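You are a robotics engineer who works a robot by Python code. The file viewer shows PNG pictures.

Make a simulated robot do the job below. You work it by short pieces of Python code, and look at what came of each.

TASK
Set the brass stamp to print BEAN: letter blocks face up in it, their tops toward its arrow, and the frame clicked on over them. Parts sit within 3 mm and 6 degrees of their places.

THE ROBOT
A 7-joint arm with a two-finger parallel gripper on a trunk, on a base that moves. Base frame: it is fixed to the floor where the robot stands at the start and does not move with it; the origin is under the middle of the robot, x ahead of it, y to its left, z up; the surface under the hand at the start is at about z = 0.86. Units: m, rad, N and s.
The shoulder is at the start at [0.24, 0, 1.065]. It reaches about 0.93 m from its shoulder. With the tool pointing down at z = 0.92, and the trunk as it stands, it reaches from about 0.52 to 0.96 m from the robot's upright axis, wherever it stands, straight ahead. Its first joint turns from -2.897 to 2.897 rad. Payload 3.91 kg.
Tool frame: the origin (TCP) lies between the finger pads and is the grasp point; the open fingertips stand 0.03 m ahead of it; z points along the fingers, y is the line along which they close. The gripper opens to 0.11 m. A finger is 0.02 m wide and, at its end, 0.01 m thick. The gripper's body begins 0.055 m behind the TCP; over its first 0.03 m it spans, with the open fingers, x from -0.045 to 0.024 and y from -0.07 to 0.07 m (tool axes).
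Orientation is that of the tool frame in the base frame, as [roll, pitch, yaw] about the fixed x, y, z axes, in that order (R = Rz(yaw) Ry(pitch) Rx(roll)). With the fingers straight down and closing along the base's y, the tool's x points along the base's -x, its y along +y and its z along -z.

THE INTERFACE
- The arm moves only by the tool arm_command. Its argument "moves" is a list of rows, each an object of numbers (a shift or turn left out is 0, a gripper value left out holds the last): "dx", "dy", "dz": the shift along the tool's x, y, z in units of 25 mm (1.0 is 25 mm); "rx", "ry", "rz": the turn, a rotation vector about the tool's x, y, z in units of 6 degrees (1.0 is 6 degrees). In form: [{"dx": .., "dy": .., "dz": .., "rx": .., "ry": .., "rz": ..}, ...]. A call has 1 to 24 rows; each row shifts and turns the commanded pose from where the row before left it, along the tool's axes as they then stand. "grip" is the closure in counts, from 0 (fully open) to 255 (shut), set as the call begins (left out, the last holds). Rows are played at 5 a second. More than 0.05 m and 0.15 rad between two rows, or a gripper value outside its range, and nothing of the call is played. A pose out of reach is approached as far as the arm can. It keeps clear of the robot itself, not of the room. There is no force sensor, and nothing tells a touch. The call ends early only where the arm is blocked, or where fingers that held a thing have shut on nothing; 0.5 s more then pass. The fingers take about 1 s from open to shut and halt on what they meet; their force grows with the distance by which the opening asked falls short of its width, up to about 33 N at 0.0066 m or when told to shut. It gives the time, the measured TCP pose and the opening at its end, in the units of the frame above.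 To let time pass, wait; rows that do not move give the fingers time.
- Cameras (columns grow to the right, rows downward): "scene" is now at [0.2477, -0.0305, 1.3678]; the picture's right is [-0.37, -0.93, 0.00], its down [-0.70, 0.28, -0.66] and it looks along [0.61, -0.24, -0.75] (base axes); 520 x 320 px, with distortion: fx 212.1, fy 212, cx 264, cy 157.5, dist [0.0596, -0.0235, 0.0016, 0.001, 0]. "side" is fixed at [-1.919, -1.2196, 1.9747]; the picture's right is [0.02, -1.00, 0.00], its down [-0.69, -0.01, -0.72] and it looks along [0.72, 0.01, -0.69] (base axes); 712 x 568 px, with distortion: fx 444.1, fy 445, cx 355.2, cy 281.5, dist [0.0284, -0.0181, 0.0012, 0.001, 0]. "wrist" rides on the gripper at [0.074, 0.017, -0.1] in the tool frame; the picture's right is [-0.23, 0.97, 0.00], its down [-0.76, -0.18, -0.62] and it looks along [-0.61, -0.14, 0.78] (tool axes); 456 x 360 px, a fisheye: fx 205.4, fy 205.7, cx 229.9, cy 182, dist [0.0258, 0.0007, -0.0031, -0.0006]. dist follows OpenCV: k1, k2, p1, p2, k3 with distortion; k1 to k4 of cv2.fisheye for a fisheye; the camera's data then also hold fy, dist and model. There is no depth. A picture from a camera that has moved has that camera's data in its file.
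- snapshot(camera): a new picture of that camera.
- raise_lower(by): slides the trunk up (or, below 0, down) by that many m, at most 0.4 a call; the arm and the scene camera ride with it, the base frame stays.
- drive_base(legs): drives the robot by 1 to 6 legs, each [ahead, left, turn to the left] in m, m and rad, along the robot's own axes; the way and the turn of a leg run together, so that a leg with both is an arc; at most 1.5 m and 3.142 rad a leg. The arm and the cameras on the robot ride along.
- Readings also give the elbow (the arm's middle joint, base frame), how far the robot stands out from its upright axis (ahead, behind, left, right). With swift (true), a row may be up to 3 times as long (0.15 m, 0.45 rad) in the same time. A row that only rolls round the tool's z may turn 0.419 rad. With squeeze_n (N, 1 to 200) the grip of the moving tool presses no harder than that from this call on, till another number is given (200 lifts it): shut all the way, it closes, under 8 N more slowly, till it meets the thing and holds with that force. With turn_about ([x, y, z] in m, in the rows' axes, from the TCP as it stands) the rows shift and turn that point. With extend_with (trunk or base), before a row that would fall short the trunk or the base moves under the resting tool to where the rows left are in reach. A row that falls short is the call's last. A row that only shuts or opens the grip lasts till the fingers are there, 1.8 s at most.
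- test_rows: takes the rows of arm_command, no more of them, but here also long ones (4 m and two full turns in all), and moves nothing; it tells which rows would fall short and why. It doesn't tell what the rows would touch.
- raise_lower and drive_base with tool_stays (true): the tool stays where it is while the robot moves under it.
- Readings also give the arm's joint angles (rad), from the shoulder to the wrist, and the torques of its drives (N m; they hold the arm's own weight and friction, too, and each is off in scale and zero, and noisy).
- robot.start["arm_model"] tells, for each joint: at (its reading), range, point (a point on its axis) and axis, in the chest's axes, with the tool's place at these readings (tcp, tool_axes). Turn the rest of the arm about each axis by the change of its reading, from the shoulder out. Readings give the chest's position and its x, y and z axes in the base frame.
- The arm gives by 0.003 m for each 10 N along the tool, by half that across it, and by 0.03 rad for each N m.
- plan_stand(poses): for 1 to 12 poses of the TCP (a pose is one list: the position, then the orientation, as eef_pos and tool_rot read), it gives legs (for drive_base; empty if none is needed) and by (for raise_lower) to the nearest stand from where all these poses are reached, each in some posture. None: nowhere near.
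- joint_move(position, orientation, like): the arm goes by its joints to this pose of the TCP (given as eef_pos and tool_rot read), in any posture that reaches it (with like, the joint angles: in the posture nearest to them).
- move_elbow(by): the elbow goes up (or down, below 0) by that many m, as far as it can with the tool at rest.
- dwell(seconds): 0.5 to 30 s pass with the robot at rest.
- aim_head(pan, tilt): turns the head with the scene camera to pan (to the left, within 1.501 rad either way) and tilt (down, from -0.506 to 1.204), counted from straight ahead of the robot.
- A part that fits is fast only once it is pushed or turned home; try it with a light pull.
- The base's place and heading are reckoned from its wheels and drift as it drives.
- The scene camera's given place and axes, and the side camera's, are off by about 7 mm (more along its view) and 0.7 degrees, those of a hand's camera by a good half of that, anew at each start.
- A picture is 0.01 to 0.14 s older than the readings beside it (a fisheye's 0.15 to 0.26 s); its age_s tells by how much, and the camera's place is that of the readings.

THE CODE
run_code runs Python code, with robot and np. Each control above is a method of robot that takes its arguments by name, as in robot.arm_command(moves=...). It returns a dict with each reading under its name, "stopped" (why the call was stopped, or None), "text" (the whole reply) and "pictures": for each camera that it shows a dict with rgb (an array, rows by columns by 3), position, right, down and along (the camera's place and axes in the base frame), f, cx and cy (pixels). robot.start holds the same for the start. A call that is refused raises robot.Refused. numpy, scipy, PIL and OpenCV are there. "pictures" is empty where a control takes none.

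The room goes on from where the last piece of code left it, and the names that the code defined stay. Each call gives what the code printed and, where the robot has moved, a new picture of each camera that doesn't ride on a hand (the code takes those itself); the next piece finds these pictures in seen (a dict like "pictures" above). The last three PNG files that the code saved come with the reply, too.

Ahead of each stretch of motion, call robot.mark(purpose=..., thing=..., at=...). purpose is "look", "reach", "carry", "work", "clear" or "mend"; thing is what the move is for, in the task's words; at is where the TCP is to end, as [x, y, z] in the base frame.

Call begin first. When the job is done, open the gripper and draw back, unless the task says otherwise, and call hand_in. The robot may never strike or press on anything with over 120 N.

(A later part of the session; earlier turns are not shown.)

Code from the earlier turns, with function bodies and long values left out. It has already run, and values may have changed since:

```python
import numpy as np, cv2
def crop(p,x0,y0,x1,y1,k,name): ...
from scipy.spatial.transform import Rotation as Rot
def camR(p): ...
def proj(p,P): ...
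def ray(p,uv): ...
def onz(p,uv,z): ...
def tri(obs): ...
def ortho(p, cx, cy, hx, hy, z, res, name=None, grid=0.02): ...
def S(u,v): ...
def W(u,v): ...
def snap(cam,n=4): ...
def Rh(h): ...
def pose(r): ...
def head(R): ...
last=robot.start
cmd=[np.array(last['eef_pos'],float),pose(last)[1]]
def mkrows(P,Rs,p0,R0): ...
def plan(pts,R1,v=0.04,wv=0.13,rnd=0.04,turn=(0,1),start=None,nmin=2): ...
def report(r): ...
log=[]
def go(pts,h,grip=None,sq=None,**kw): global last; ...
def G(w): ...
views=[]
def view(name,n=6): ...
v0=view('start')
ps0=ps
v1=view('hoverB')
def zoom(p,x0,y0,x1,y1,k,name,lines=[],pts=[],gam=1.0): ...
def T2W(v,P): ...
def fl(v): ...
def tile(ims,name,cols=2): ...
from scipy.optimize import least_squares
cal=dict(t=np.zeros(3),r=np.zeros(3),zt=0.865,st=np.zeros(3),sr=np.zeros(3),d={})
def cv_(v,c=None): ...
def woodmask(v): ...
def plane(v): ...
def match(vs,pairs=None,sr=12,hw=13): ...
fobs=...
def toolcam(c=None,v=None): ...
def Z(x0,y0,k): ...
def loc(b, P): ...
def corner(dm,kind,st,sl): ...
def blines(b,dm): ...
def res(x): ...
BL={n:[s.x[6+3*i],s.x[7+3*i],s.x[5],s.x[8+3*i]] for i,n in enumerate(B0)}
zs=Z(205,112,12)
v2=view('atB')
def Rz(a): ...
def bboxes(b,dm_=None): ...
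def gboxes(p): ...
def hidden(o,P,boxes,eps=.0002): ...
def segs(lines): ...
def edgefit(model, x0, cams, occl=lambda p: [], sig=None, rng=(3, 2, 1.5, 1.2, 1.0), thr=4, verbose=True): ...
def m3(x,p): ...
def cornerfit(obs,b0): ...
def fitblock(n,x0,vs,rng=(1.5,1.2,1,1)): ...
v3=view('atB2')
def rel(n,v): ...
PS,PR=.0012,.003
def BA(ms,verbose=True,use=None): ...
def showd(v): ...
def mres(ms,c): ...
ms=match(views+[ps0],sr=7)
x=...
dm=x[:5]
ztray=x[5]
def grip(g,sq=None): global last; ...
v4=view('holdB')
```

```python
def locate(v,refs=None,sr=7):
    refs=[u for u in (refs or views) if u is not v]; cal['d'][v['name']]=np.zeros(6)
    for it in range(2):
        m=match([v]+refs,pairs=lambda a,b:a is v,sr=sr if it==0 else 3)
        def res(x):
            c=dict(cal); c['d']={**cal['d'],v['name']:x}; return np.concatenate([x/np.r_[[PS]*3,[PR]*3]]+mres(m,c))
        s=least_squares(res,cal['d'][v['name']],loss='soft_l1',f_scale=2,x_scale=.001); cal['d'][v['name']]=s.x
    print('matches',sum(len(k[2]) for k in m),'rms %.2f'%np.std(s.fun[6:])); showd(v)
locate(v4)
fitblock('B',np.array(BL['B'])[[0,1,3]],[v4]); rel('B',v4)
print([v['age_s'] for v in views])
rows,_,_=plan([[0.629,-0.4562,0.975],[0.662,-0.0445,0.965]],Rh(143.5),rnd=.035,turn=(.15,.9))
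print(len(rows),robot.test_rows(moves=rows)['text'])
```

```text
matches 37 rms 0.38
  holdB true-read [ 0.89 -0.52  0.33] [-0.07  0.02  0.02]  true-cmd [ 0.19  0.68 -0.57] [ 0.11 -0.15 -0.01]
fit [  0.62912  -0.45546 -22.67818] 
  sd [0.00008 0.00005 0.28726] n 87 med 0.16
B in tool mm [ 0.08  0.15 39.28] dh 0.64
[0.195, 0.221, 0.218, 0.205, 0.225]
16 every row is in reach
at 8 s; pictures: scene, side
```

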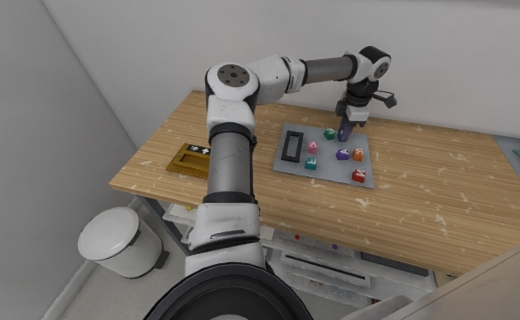

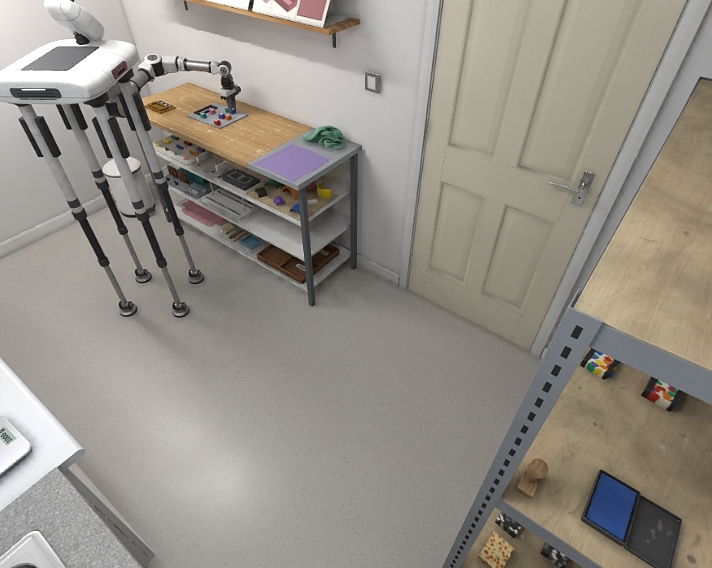

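```python
def go(pts,h,grip=None,sq=None,settle=2,**kw):
    global last
    R1=Rh(h) if np.isscalar(h) else h
    rows,p,R=plan(pts,R1,**kw); rows+=[{}]*settle; assert len(rows)<=24,len(rows)
    a=dict(moves=rows)
    if grip is not None: a['grip']=grip
    if sq is not None: a['squeeze_n']=sq
    r=robot.arm_command(**a); cmd[0],cmd[1]=p,R; last=r; log.append((p.copy(),R.copy(),{k:v for k,v in r.items() if k!='pictures'})); print(len(rows),'rows'); report(r); return r
robot.mark(purpose='carry',thing='letter block B',at=[0.677,-0.0243,0.907])
r=go([[0.629,-0.4562,0.98],[0.677,-0.0243,0.965]],143.5,rnd=.035,turn=(.15,.9))
v5=view('overB'); locate(v5,views+[ps0])
crop(v5,0,0,456,360,3,'a.png')
zoom(v5,150,70,330,245,7,'b.png',gam=.7)
```

```text
18 rows
t 12.0 pos [ 0.6741 -0.0217  0.9649] head 143.61 zaxis [ 0.0021 -0.0015 -1.    ] w 0.025 stopped None
 err mm [-2.9  2.6 -0.1] rot err deg [-0.09 -0.12  0.11]
 q [-0.984, 1.833, 1.456, 2.002, 1.288, 1.562, 1.173] tau [-0.61, 16.84, -7.36, -2.04, 0.02, -0.09, -0.07] elbow [0.4611, 0.2675, 1.1606] chest [0.1405, -0.0001, 1.0654] base [0.0009, 0.001, -0.004]
matches 47 rms 0.62
  overB true-read [ 1.3  -1.94 -0.61] [ 0.06 -0.1   0.05]  true-cmd [-1.6   0.66 -0.71] [-0.03 -0.22  0.15]
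at 12 s; pictures: scene, side, a.png, b.png
```

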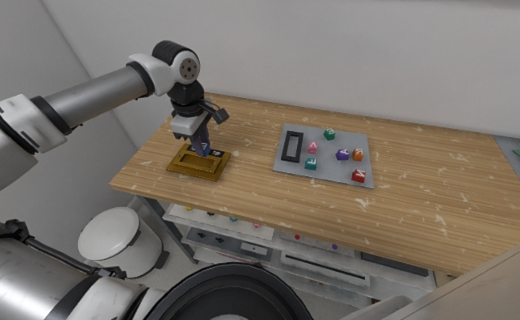

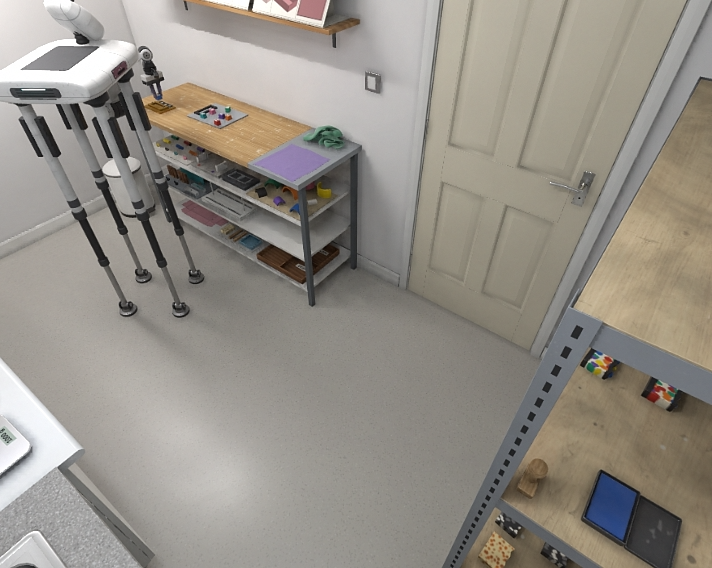

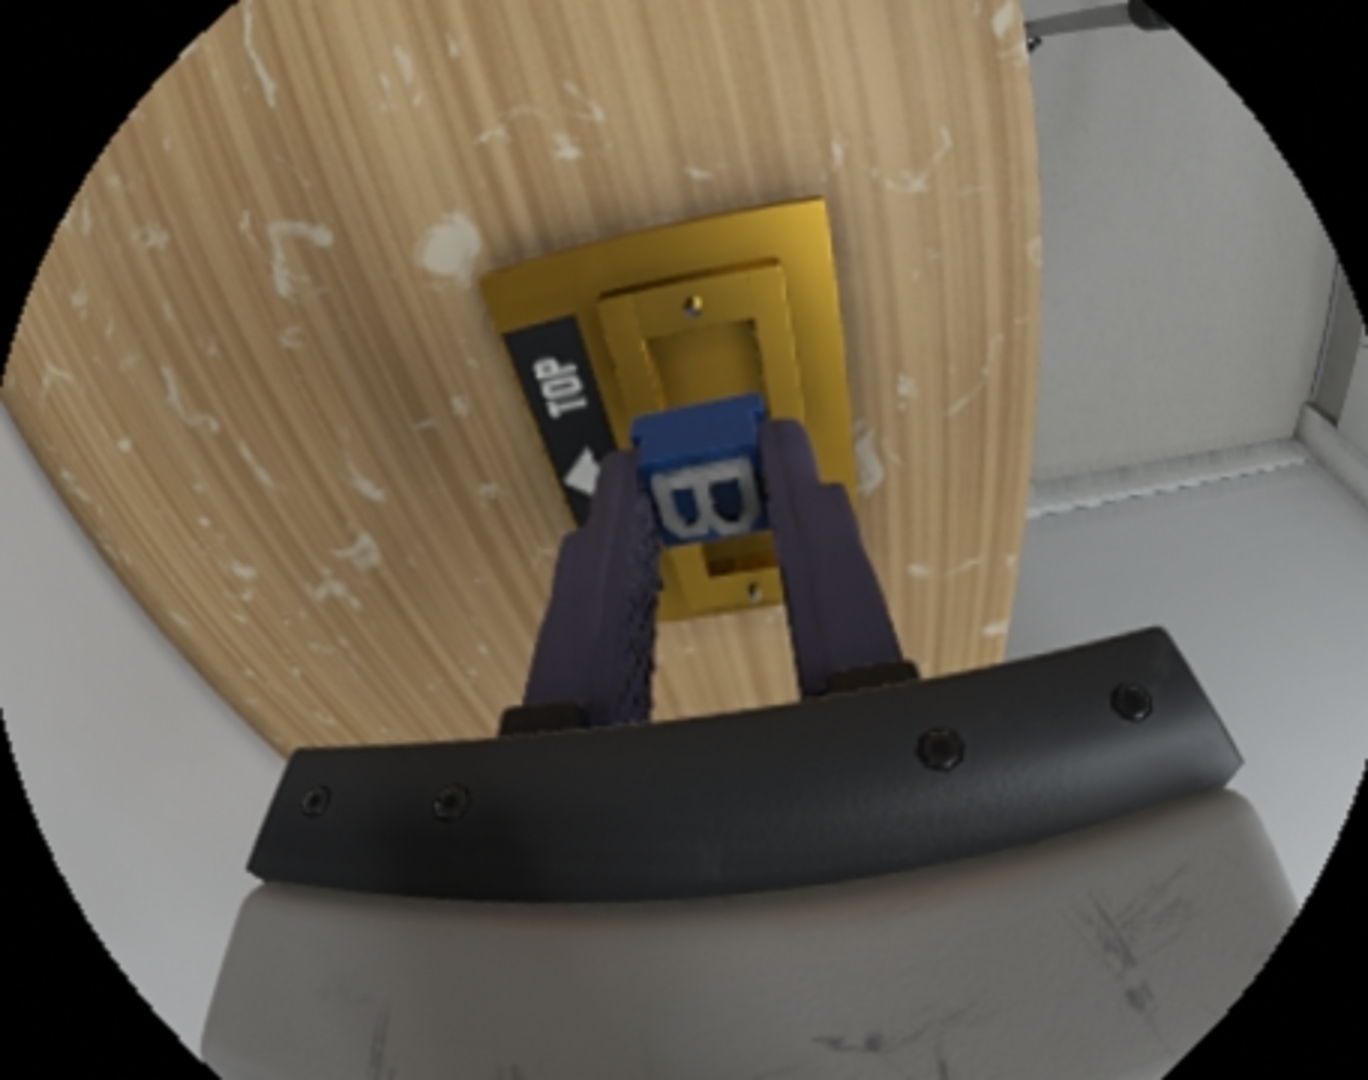

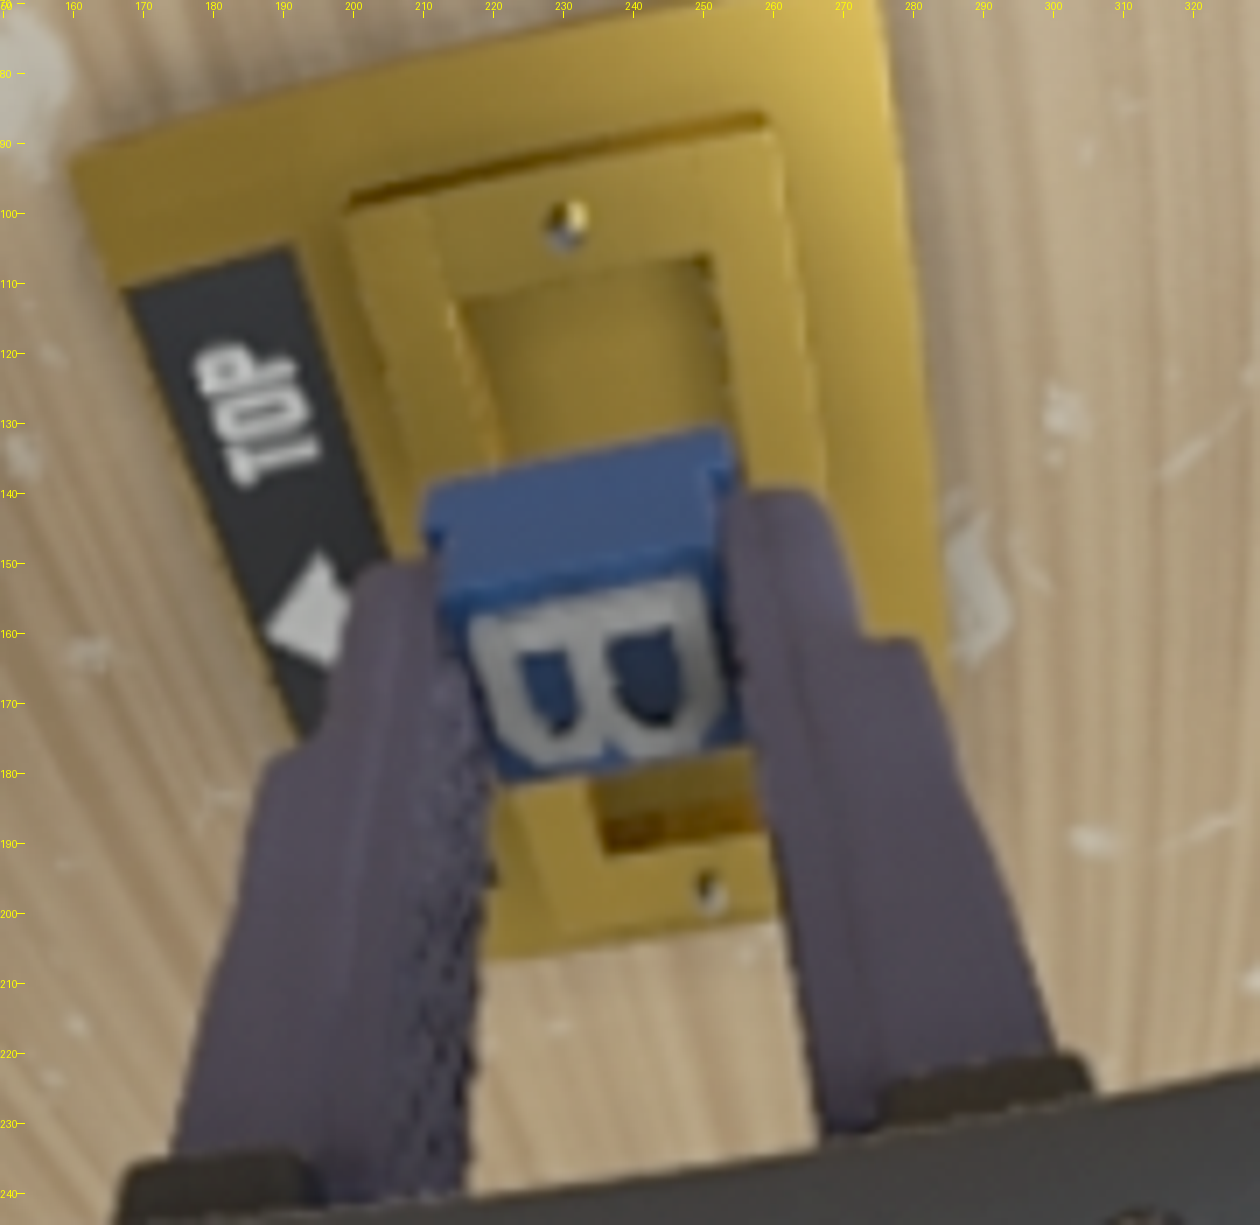

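```python
ms=match(views+[ps0],sr=4); BA(ms)
def rect(a0,a1,l0,l1,z): return [[a0,l0,z],[a1,l0,z],[a1,l1,z],[a0,l1,z],[a0,l0,z]]
def box(b,a0,a1,l0,l1,z0,z1): return (loc(b,[(a0+a1)/2,(l0+l1)/2,(z0+z1)/2]),Rz(b[3]),np.abs([a1-a0,l1-l0,z1-z0])/2)
def smodel(x,p=None):
    cx,cy,h,zr,zf,pw,pl,ow,ol,bt,bb,bl,la0,la1,ll=x; b=[cx,cy,0,h]
    L=[rect(-pw,pw,-pl,pl,zr),rect(-pw,pw,-pl,pl,zf),rect(-ow,ow,-ol,ol,zr),rect(-ow,ow,-ol,ol,zf),rect(bb,bt,-bl,bl,zf),rect(la0,la1,-ll,ll,zf+.0003)]
    B=[box(b,pw,ow,-ol,ol,zf,zr),box(b,-pw,-ow,-ol,ol,zf,zr),box(b,-ow,ow,pl,ol,zf,zr),box(b,-ow,ow,-pl,-ol,zf,zr)]
    return [loc(b,l) for l in L],B
zf_=Z(150,70,7); c5=cv_(v5); c0=cv_(v0); cs=cv_(ps0)
so=[(c5,lambda x:[x[5],-x[6],x[3]],zf_(448,305)),(c5,lambda x:[-x[5],-x[6],x[3]],zf_(712,251)),(c5,lambda x:[x[5],x[6],x[3]],zf_(604,859)),(c5,lambda x:[x[5],x[6],x[4]],zf_(601,820)),
(c5,lambda x:[x[7],-x[8],x[3]],zf_(345,212)),(c5,lambda x:[-x[7],-x[8],x[3]],zf_(773,128)),(c5,lambda x:[x[7],-x[8],x[4]],zf_(352,195)),(c5,lambda x:[-x[7],-x[8],x[4]],zf_(765,110)),
(c5,lambda x:[x[9],-x[11],x[4]],zf_(68,160)),(c5,lambda x:[x[10],-x[11],x[4]],W(824,198)),(c5,lambda x:[x[13],-x[14],x[4]],zf_(120,290)),(c5,lambda x:[x[12],-x[14],x[4]],zf_(292,240)),
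(c0,lambda x:[x[10],-x[11],x[4]],zs(340,100)),(c0,lambda x:[x[10],x[11],x[4]],zs(1228,495)),(c0,lambda x:[x[9],x[11],x[4]],zs(880,970)),(c0,lambda x:[x[9],-x[11],x[4]],zs(68,670)),(c0,lambda x:[x[13],-x[14],x[4]],zs(188,710)),(c0,lambda x:[x[13],x[14],x[4]],zs(803,930)),(c0,lambda x:[-x[5],x[6],x[3]],zs(1000,605)),(c0,lambda x:[x[5],x[6],x[3]],zs(893,750))]
s=least_squares(lambda x:np.concatenate([proj(p,loc([x[0],x[1],0,x[2]],f(x)))[0]-uv for p,f,uv in so]),[.698,.004,-36.5,.876,.866,.0165,.048,.028,.064,.066,-.045,.08,.04,.065,.06],x_scale='jac'); print(s.x,np.round(s.fun,1))
def heldocc(p): return [(T2W(p,[0,0,.027]),p['tR'],np.array([.013,.017,.0135]))] if p.get('width',1)<.03 else []
ST=edgefit(smodel,s.x,[c5,c0,cs],occl=heldocc,rng=(1.2,1,1),sig=[.002,.002,2]+[.002]*12)
zoom(c5,150,55,330,215,7,'a.png',lines=smodel(ST)[0],gam=.7)
zoom(c0,205,112,312,198,12,'b.png',lines=smodel(ST)[0],gam=.7)
zoom(c5,195,80,275,150,16,'c.png',gam=.8)
```

```text
t mm [ 0.52 -4.35  4.03] [0.47 0.26 0.68] r deg [ 0.06 -0.02 -0.3 ] [0.07 0.08 0.1 ] finger [0.00951 0.0007  0.02752] [0.00012 0.00026 0.0009 ]
n 249 rms 0.4599700080211997
  start true-read [-1.27  0.87  0.22] [ 0.04 -0.08  0.09]  true-cmd [-1.27  0.87  0.22] [ 0.04 -0.08  0.09]
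  hoverB true-read [-0.24  1.87 -0.14] [ 0.09  0.06 -0.19]  true-cmd [ 0.66  2.77 -0.94] [ 0.28  0.02 -0.15]
  atB true-read [ 0.88  0.54 -0.18] [-0.03 -0.01  0.02]  true-cmd [0.28 0.64 0.02] [ 0.25 -0.1  -0.1 ]
  atB2 true-read [-0.67 -2.29  0.46] [-0.08  0.01 -0.04]  true-cmd [-1.37 -0.99 -0.34] [ 0.1  -0.17 -0.07]
  holdB true-read [ 0.61 -0.21  0.33] [-0.06  0.04  0.01]  true-cmd [-0.09  0.99 -0.57] [ 0.11 -0.13 -0.02]
  overB true-read [ 0.69 -1.1  -0.52] [ 0.04 -0.1   0.04]  true-cmd [-2.21  1.5  -0.62] [-0.05 -0.22  0.15]
[  0.6939    0.00528 -36.69578   0.87953   0.86932   0.01728   0.0493    0.02775   0.06436   0.06467  -0.0451    0.08017   0.03776   0.06376   0.06016] [ 0.4 -0.2 -0.1  0.  -0.2 -0.1  0.1 -0.1 -0.3  0.6 -0.  -0.3  0.2  0.  -0.3 -0.2 -0.2  0.1  0.2 -0.1  0.  -0.2  0.   0.2  0.3  0.2  0.   0.7  0.4 -0.4  0.2  0.2 -0.4
 -0.1 -0.5 -0.1  0.3 -0.6 -0.   0.4]
fit [  0.69362   0.00491 -36.78331   0.88053   0.87041   0.01685   0.04912   0.02803   0.06442   0.06365  -0.04467   0.0797    0.03766   0.06346   0.05988] 
  sd [0.00007 0.00005 0.03924 0.00013 0.00013 0.00005 0.00009 0.00006 0.00006 0.00008 0.00007 0.00007 0.00008 0.00008 0.00009] n 1267 med 0.11
at 12 s; pictures: a.png, b.png, c.png
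```

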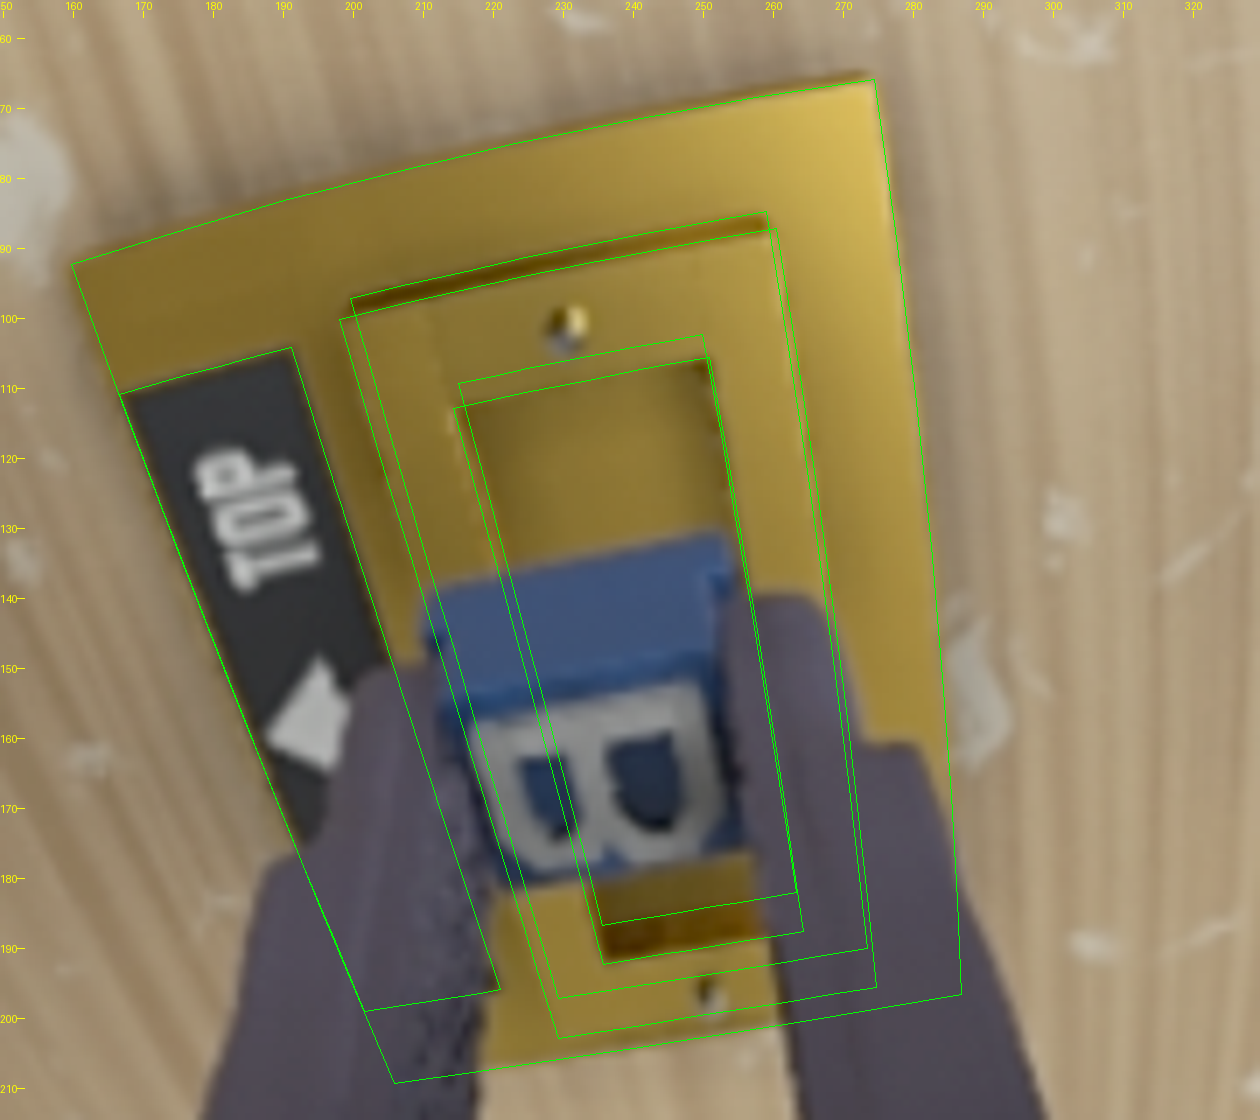

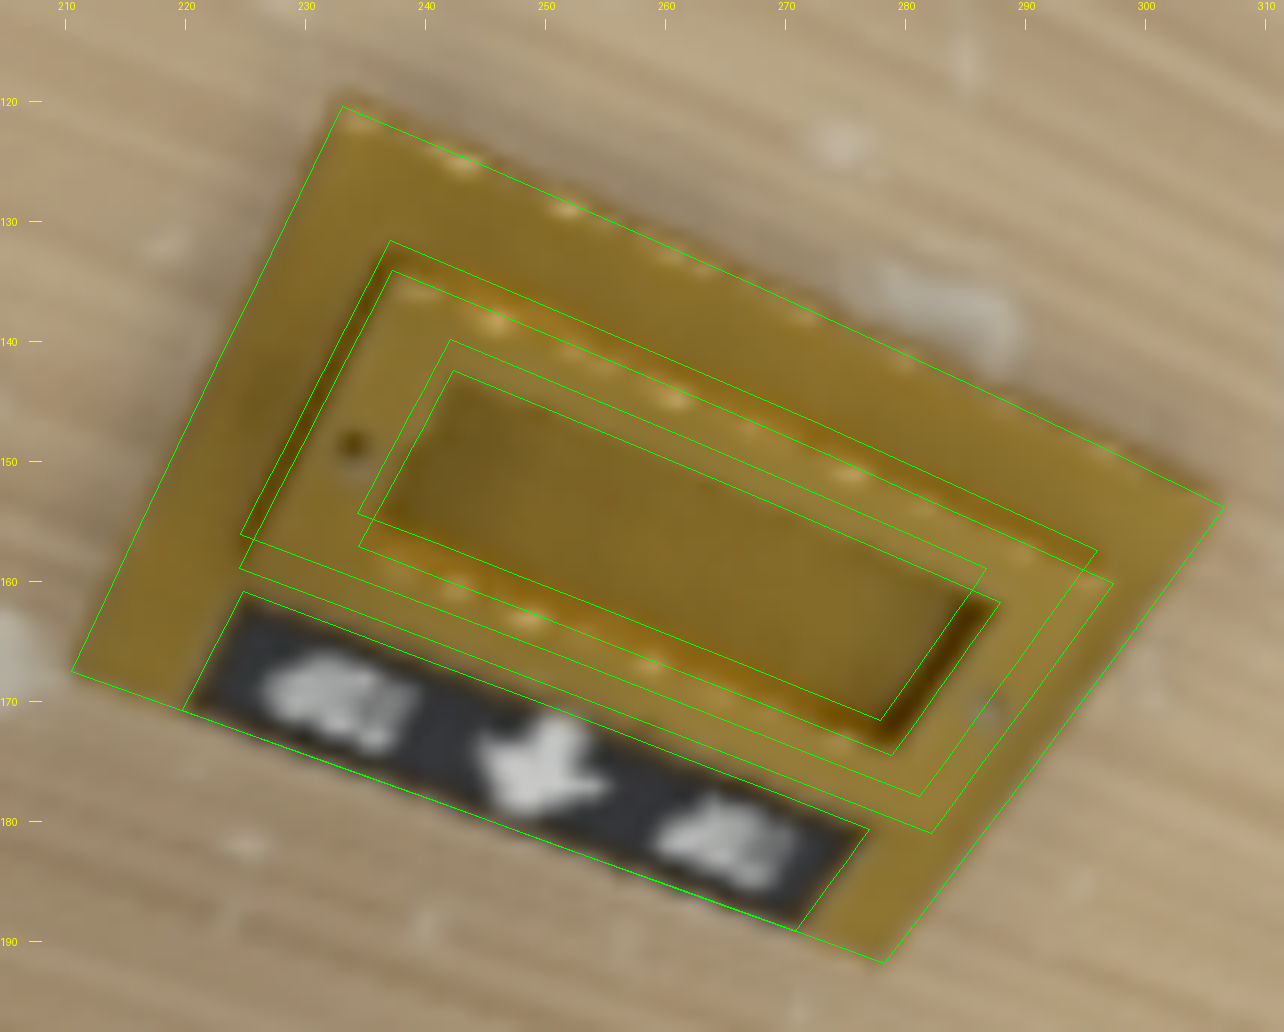

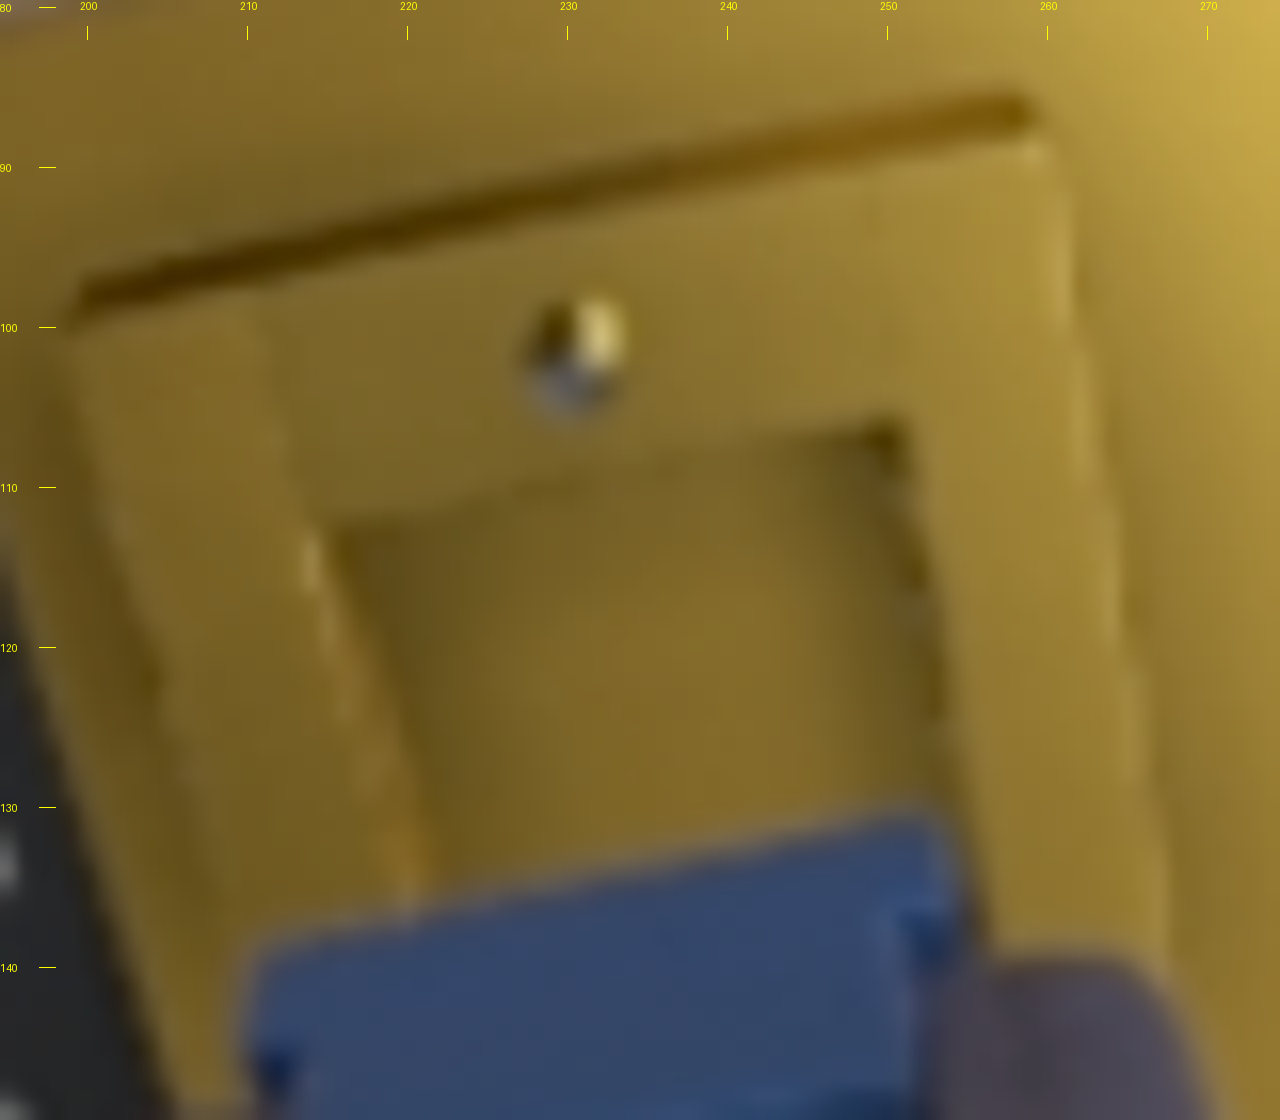

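```python
def SW(a,l,z): return loc([ST[0],ST[1],0,ST[2]],[a,l,z])
def WS(P): return (np.asarray(P)-[ST[0],ST[1],0])@Rz(ST[2])
FL=np.array([[0,-1,0],[-1,0,0],[0,0,-1.]])  # block axes (top,left,up) as columns in the tool frame
def inhand(v,z,x0=(0,0,0),rng=(1.5,1.2,1,1)):
    p=cv_(v)
    def m(x,p):
        b=[0,0,0,x[2]]; o=np.array([x[0],x[1],z]); f=lambda P:T2W(p,np.asarray(P)@FL.T+o)
        return [f(l) for l in blines(b,dm)],[(f(c),p['tR']@FL@R,e) for c,R,e in bboxes(b)]
    x=edgefit(m,np.array(x0,float),[p],rng=rng,verbose=False); print('in hand mm',np.round(x[:2]*1e3,2),'deg %.2f'%x[2]); return np.array([x[0],x[1],z]),m(x,p)[0]
def refitstamp(v,occl=heldocc,rng=(1.5,1.2,1,1)):
    x=edgefit(lambda x,p:smodel(np.r_[x,ST[3:]]),ST[:3].copy(),[cv_(v)],occl=occl,rng=rng,verbose=False); print('stamp shift (a,l) mm',np.round(WS([x[0],x[1],0])[:2]*1e3,2),'deg %.2f'%(x[2]-ST[2])); ST[:3]=x
def where(v,off):
    p=cv_(v); print('part in stamp (a,l,z) mm',np.round(WS(T2W(p,off))*1e3,2),'dh %.2f'%((head(p['tR'])-ST[2])%360-180),'tilt',np.round(np.degrees(p['tR'][:,2]@Rz(ST[2]))[:2],2))
def sync(v):
    p=cv_(v); cmd[0],cmd[1]=p['tp'].copy(),p['tR'].copy()
offB,_=inhand(v5,.0393); where(v5,offB)
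sync(v5); R1=Rh(ST[2]+180)
t=SW(0,-0.035,0.8840)-R1@offB; print(t)
r=go([t+[0,0,.015],t],R1,v=0.015)
v6=view('rimB'); locate(v6,[v0,v5]); refitstamp(v6); offB,L=inhand(v6,.0393); where(v6,offB)
zoom(cv_(v6),175,100,295,215,10,'a.png',lines=smodel(ST)[0]+L,gam=.7)
zoom(cv_(v6),190,110,280,170,14,'b.png',gam=.7)
```

```text
in hand mm [0.13 0.02] deg 0.33
part in stamp (a,l,z) mm [  1.63 -33.54 925.08] dh 0.43 tilt [0.2 0.1]
[ 0.67276 -0.02303  0.9233 ]
8 rows
t 13.7 pos [ 0.6751 -0.0232  0.9248] head 143.15 zaxis [-0.0059  0.0032 -1.    ] w 0.025 stopped None
 err mm [ 2.34 -0.17  1.5 ] rot err deg [ 0.18  0.34 -0.07]
 q [-0.972, 1.789, 1.531, 2.028, 1.354, 1.517, 1.161] tau [-0.72, 17.07, -7.88, -1.9, -0.05, -0.08, 0.0] elbow [0.4694, 0.2698, 1.1446] chest [0.1405, -0.0001, 1.0654] base [0.0009, 0.001, -0.004]
matches 49 rms 0.52
  rimB true-read [-1.96 -0.85 -0.51] [ 0.12 -0.03  0.03]  true-cmd [ 0.39 -1.03  0.99] [ 0.3   0.31 -0.04]
stamp shift (a,l) mm [ 0.1  -0.02] deg -0.03
in hand mm [0.25 0.22] deg -0.12
part in stamp (a,l,z) mm [  0.34 -35.65 885.  ] dh -0.00 tilt [-0.43  0.05]
at 14 s; pictures: scene, side, a.png, b.png
```

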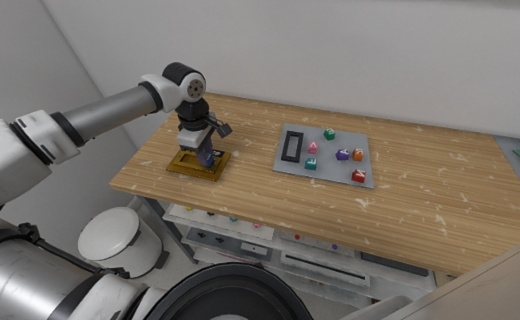

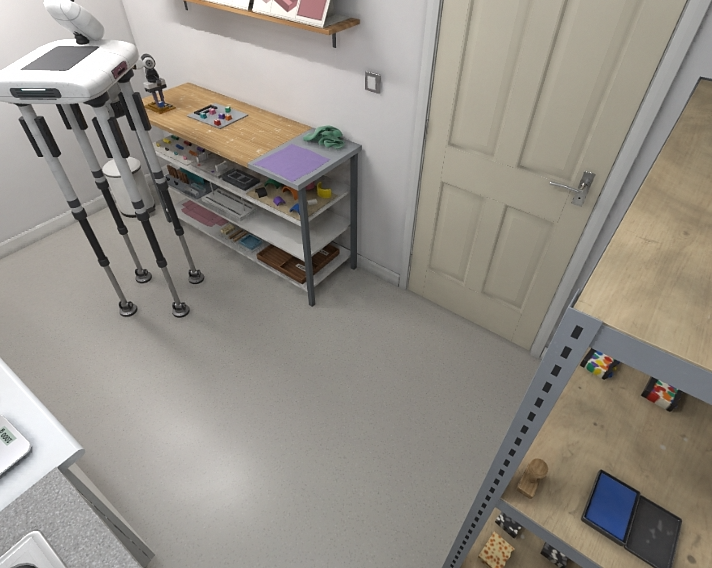

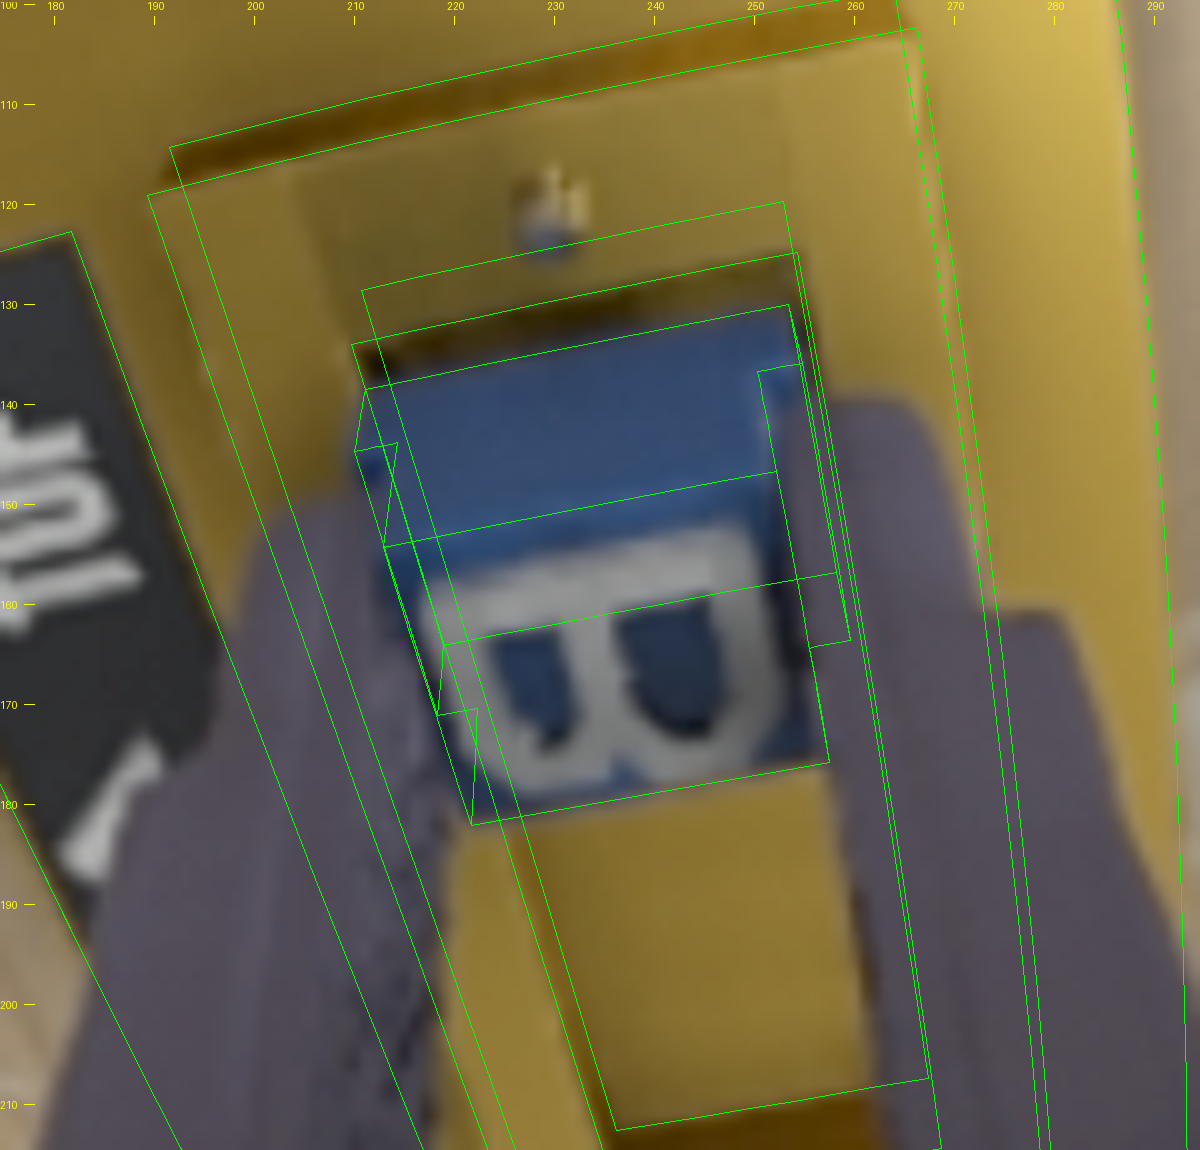

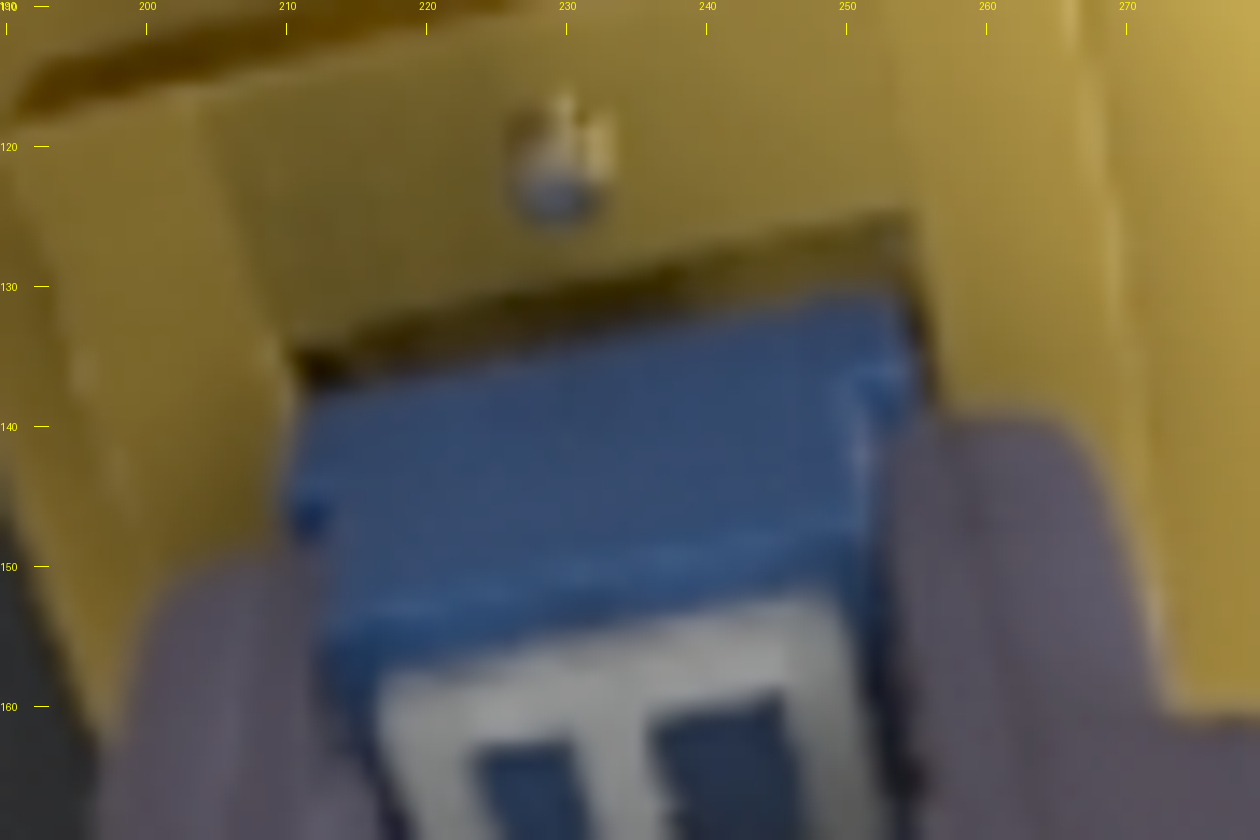

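```python
sync(v6); R1=cmd[1]
r=go([SW(0.0001,-0.0355,0.8775)-R1@offB,SW(0,-0.0373,0.8703)-R1@offB],R1,v=0.005,rnd=.003)
v7=view('inB'); locate(v7,[v5,v6]); refitstamp(v7); o,L=inhand(v7,.0393); where(v7,o)
zoom(cv_(v7),175,100,295,215,10,'a.png',lines=smodel(ST)[0]+L,gam=.7)
zoom(cv_(v7),190,110,280,170,14,'b.png',gam=.7)
```

```text
8 rows
t 15.4 pos [ 0.6724 -0.0251  0.9113] head 143.15 zaxis [-0.0047  0.0048 -1.    ] w 0.025 stopped None
 err mm [0.52 0.07 1.7 ] rot err deg [-0.03 -0.04 -0.03]
 q [-0.969, 1.773, 1.557, 2.039, 1.382, 1.497, 1.15] tau [-0.11, 15.78, -6.87, -1.49, -0.38, -0.62, -0.01] elbow [0.469, 0.2727, 1.1377] chest [0.1404, 0.0001, 1.0655] base [0.0009, 0.001, -0.004]
matches 50 rms 0.26
  inB true-read [-0.16  0.1  -0.49] [ 0.04 -0.02  0.08]  true-cmd [0.36 0.17 1.21] [ 0.02 -0.06  0.05]
stamp shift (a,l) mm [0.04 0.04] deg 0.02
in hand mm [ 0.13 -0.05] deg 0.32
part in stamp (a,l,z) mm [  0.43 -36.83 871.51] dh 0.02 tilt [-0.39  0.1 ]
at 15 s; pictures: scene, side, a.png, b.png
```

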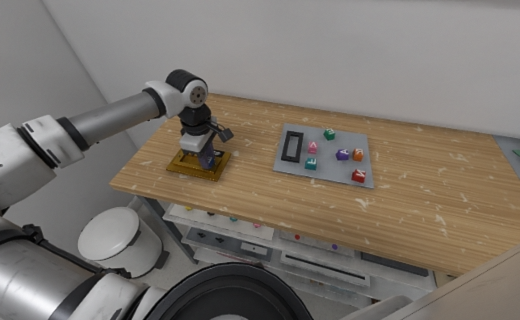

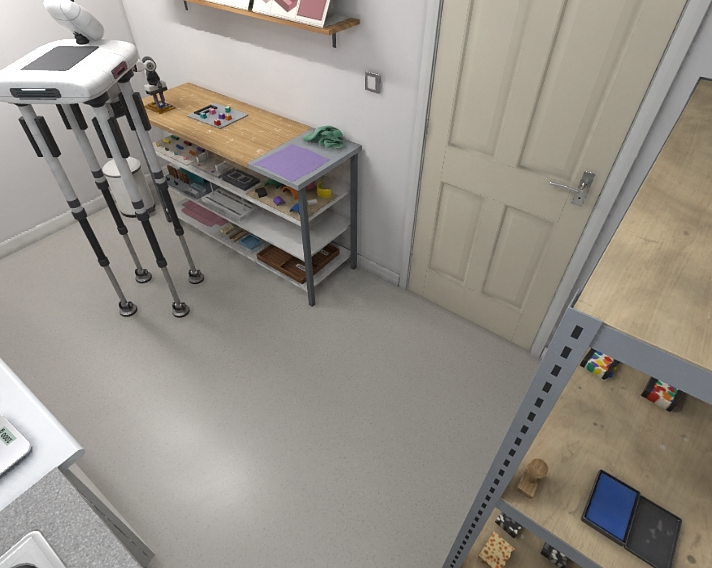

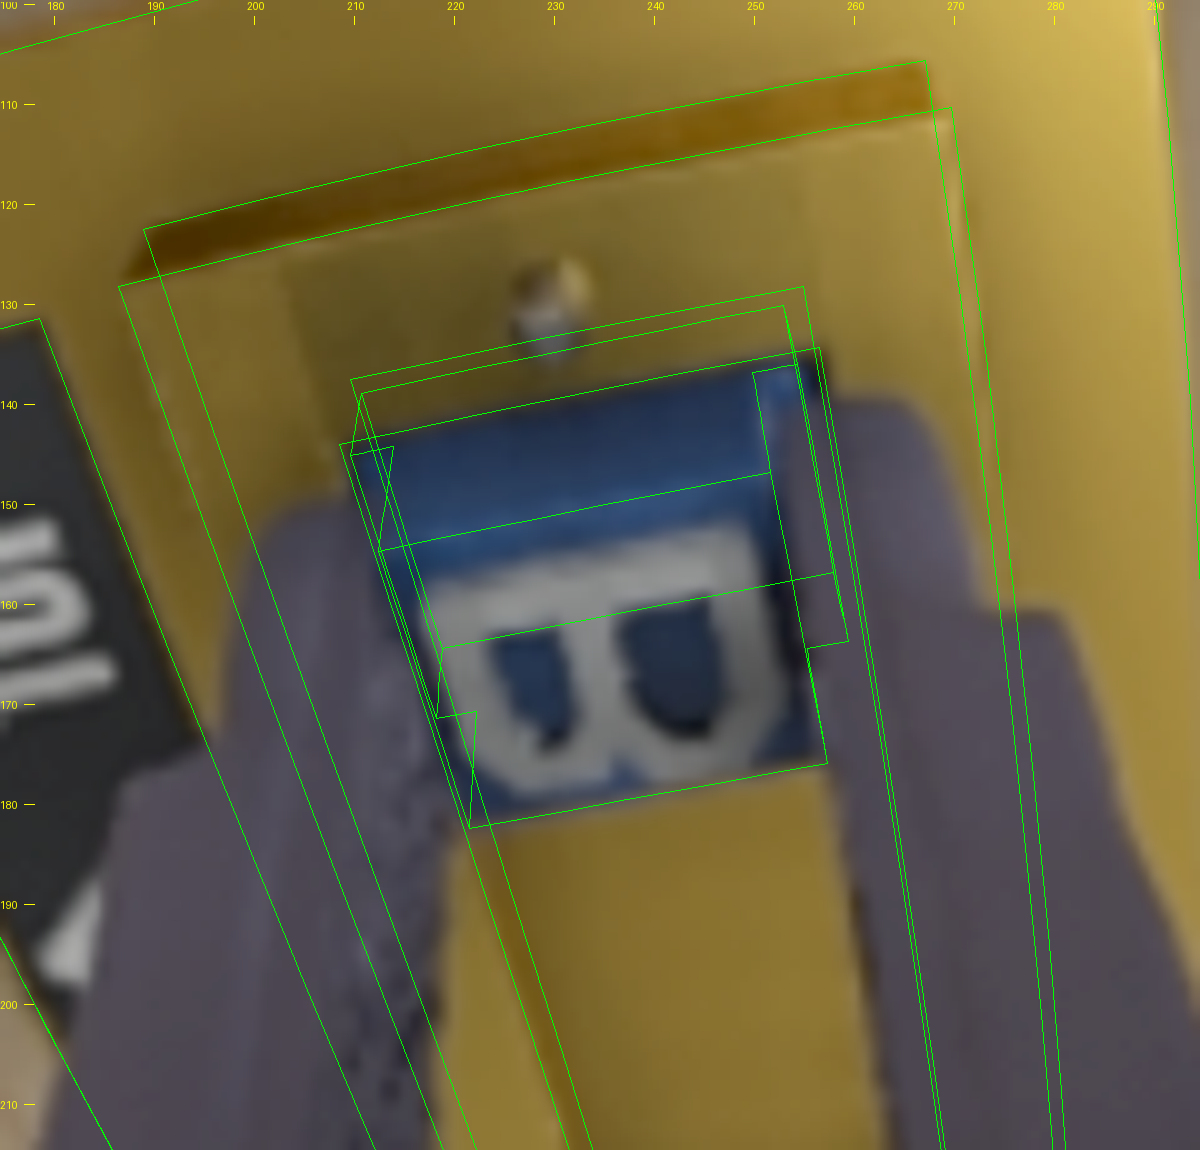

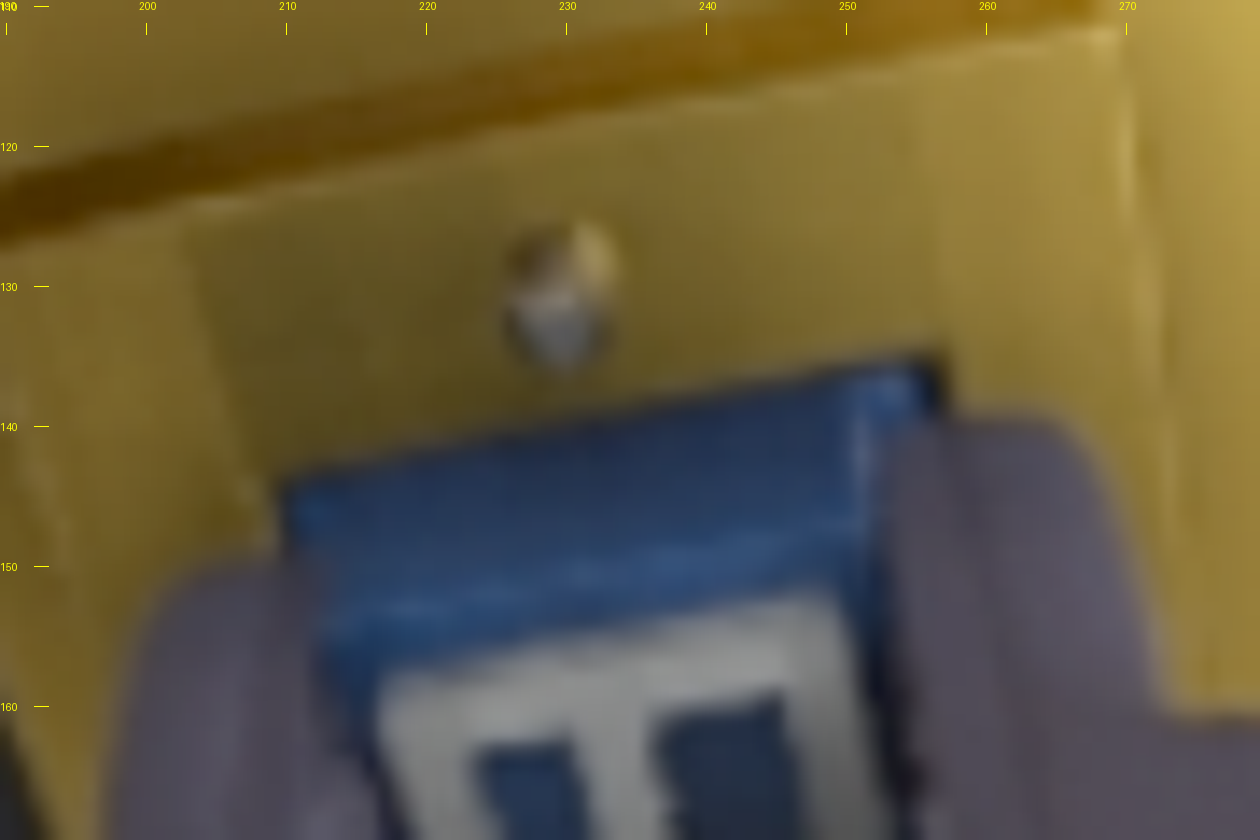

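```python
sync(v7)
robot.mark(purpose='clear',thing='letter block B',at=[float(x) for x in cmd[0]])
grip(G(0.042))
b=BL['E']; robot.mark(purpose='reach',thing='letter block E',at=[b[0],b[1],0.9095])
p0=cmd[0].copy(); t=np.array([b[0]-.001,b[1],0.94])
r=go([[p0[0],p0[1],0.97],[t[0],t[1],0.97],t],b[3]+180,rnd=.035,turn=(.12,.9))
v8=view('overE'); locate(v8,[v0,v1,v2,v4])
BL.pop('B'); fitblock('E',np.array(BL['E'])[[0,1,3]],[v8]); rel('E',v8)
crop(v8,0,0,456,360,3,'a.png')
zoom(cv_(v8),175,90,295,205,10,'b.png',lines=blines(BL['E'],dm),gam=.7)
ps2=snap('scene',8); zoom(ps2,160,138,238,188,14,'c.png',gam=.7)
```

```text
t 16.2 pos [ 0.6728 -0.0268  0.9086] head 143.20 zaxis [-0.0073 -0.0021 -1.    ] w 0.0423 stopped None
 err mm [ 0.56 -1.8  -2.21] rot err deg [-0.43  0.17 -0.02]
 q [-0.97, 1.77, 1.557, 2.033, 1.381, 1.496, 1.155] tau [-0.89, 16.38, -7.79, -1.84, 0.03, -0.1, 0.01] elbow [0.4712, 0.2712, 1.1347] chest [0.1405, -0.0001, 1.0654] base [0.0009, 0.001, -0.004]
18 rows
t 19.9 pos [ 0.6519 -0.4221  0.9415] head 175.23 zaxis [-0.0008 -0.0029 -1.    ] w 0.0423 stopped None
 err mm [ 1.48 -0.23  1.5 ] rot err deg [-0.17  0.05 -0.49]
 q [0.089, 1.829, 1.662, 1.41, 1.302, 1.524, 0.173] tau [-1.2, 22.72, -7.79, -2.04, 0.02, -0.24, 0.01] elbow [0.5834, -0.0663, 1.1507] chest [0.1405, -0.0001, 1.065] base [0.0009, 0.001, -0.004]
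matches 32 rms 0.52
  overE true-read [-0.5  -0.1   0.47] [ 0.16 -0.08  0.09]  true-cmd [ 0.98 -0.33  1.97] [-0.01 -0.03 -0.4 ]
fit [ 0.65192 -0.42171 -4.58653] 
  sd [0.00005 0.00006 0.29543] n 135 med 0.19
E in tool mm [-0.53 -0.44 72.62] dh 0.09
at 20 s; pictures: scene, side, a.png, b.png, c.png
```

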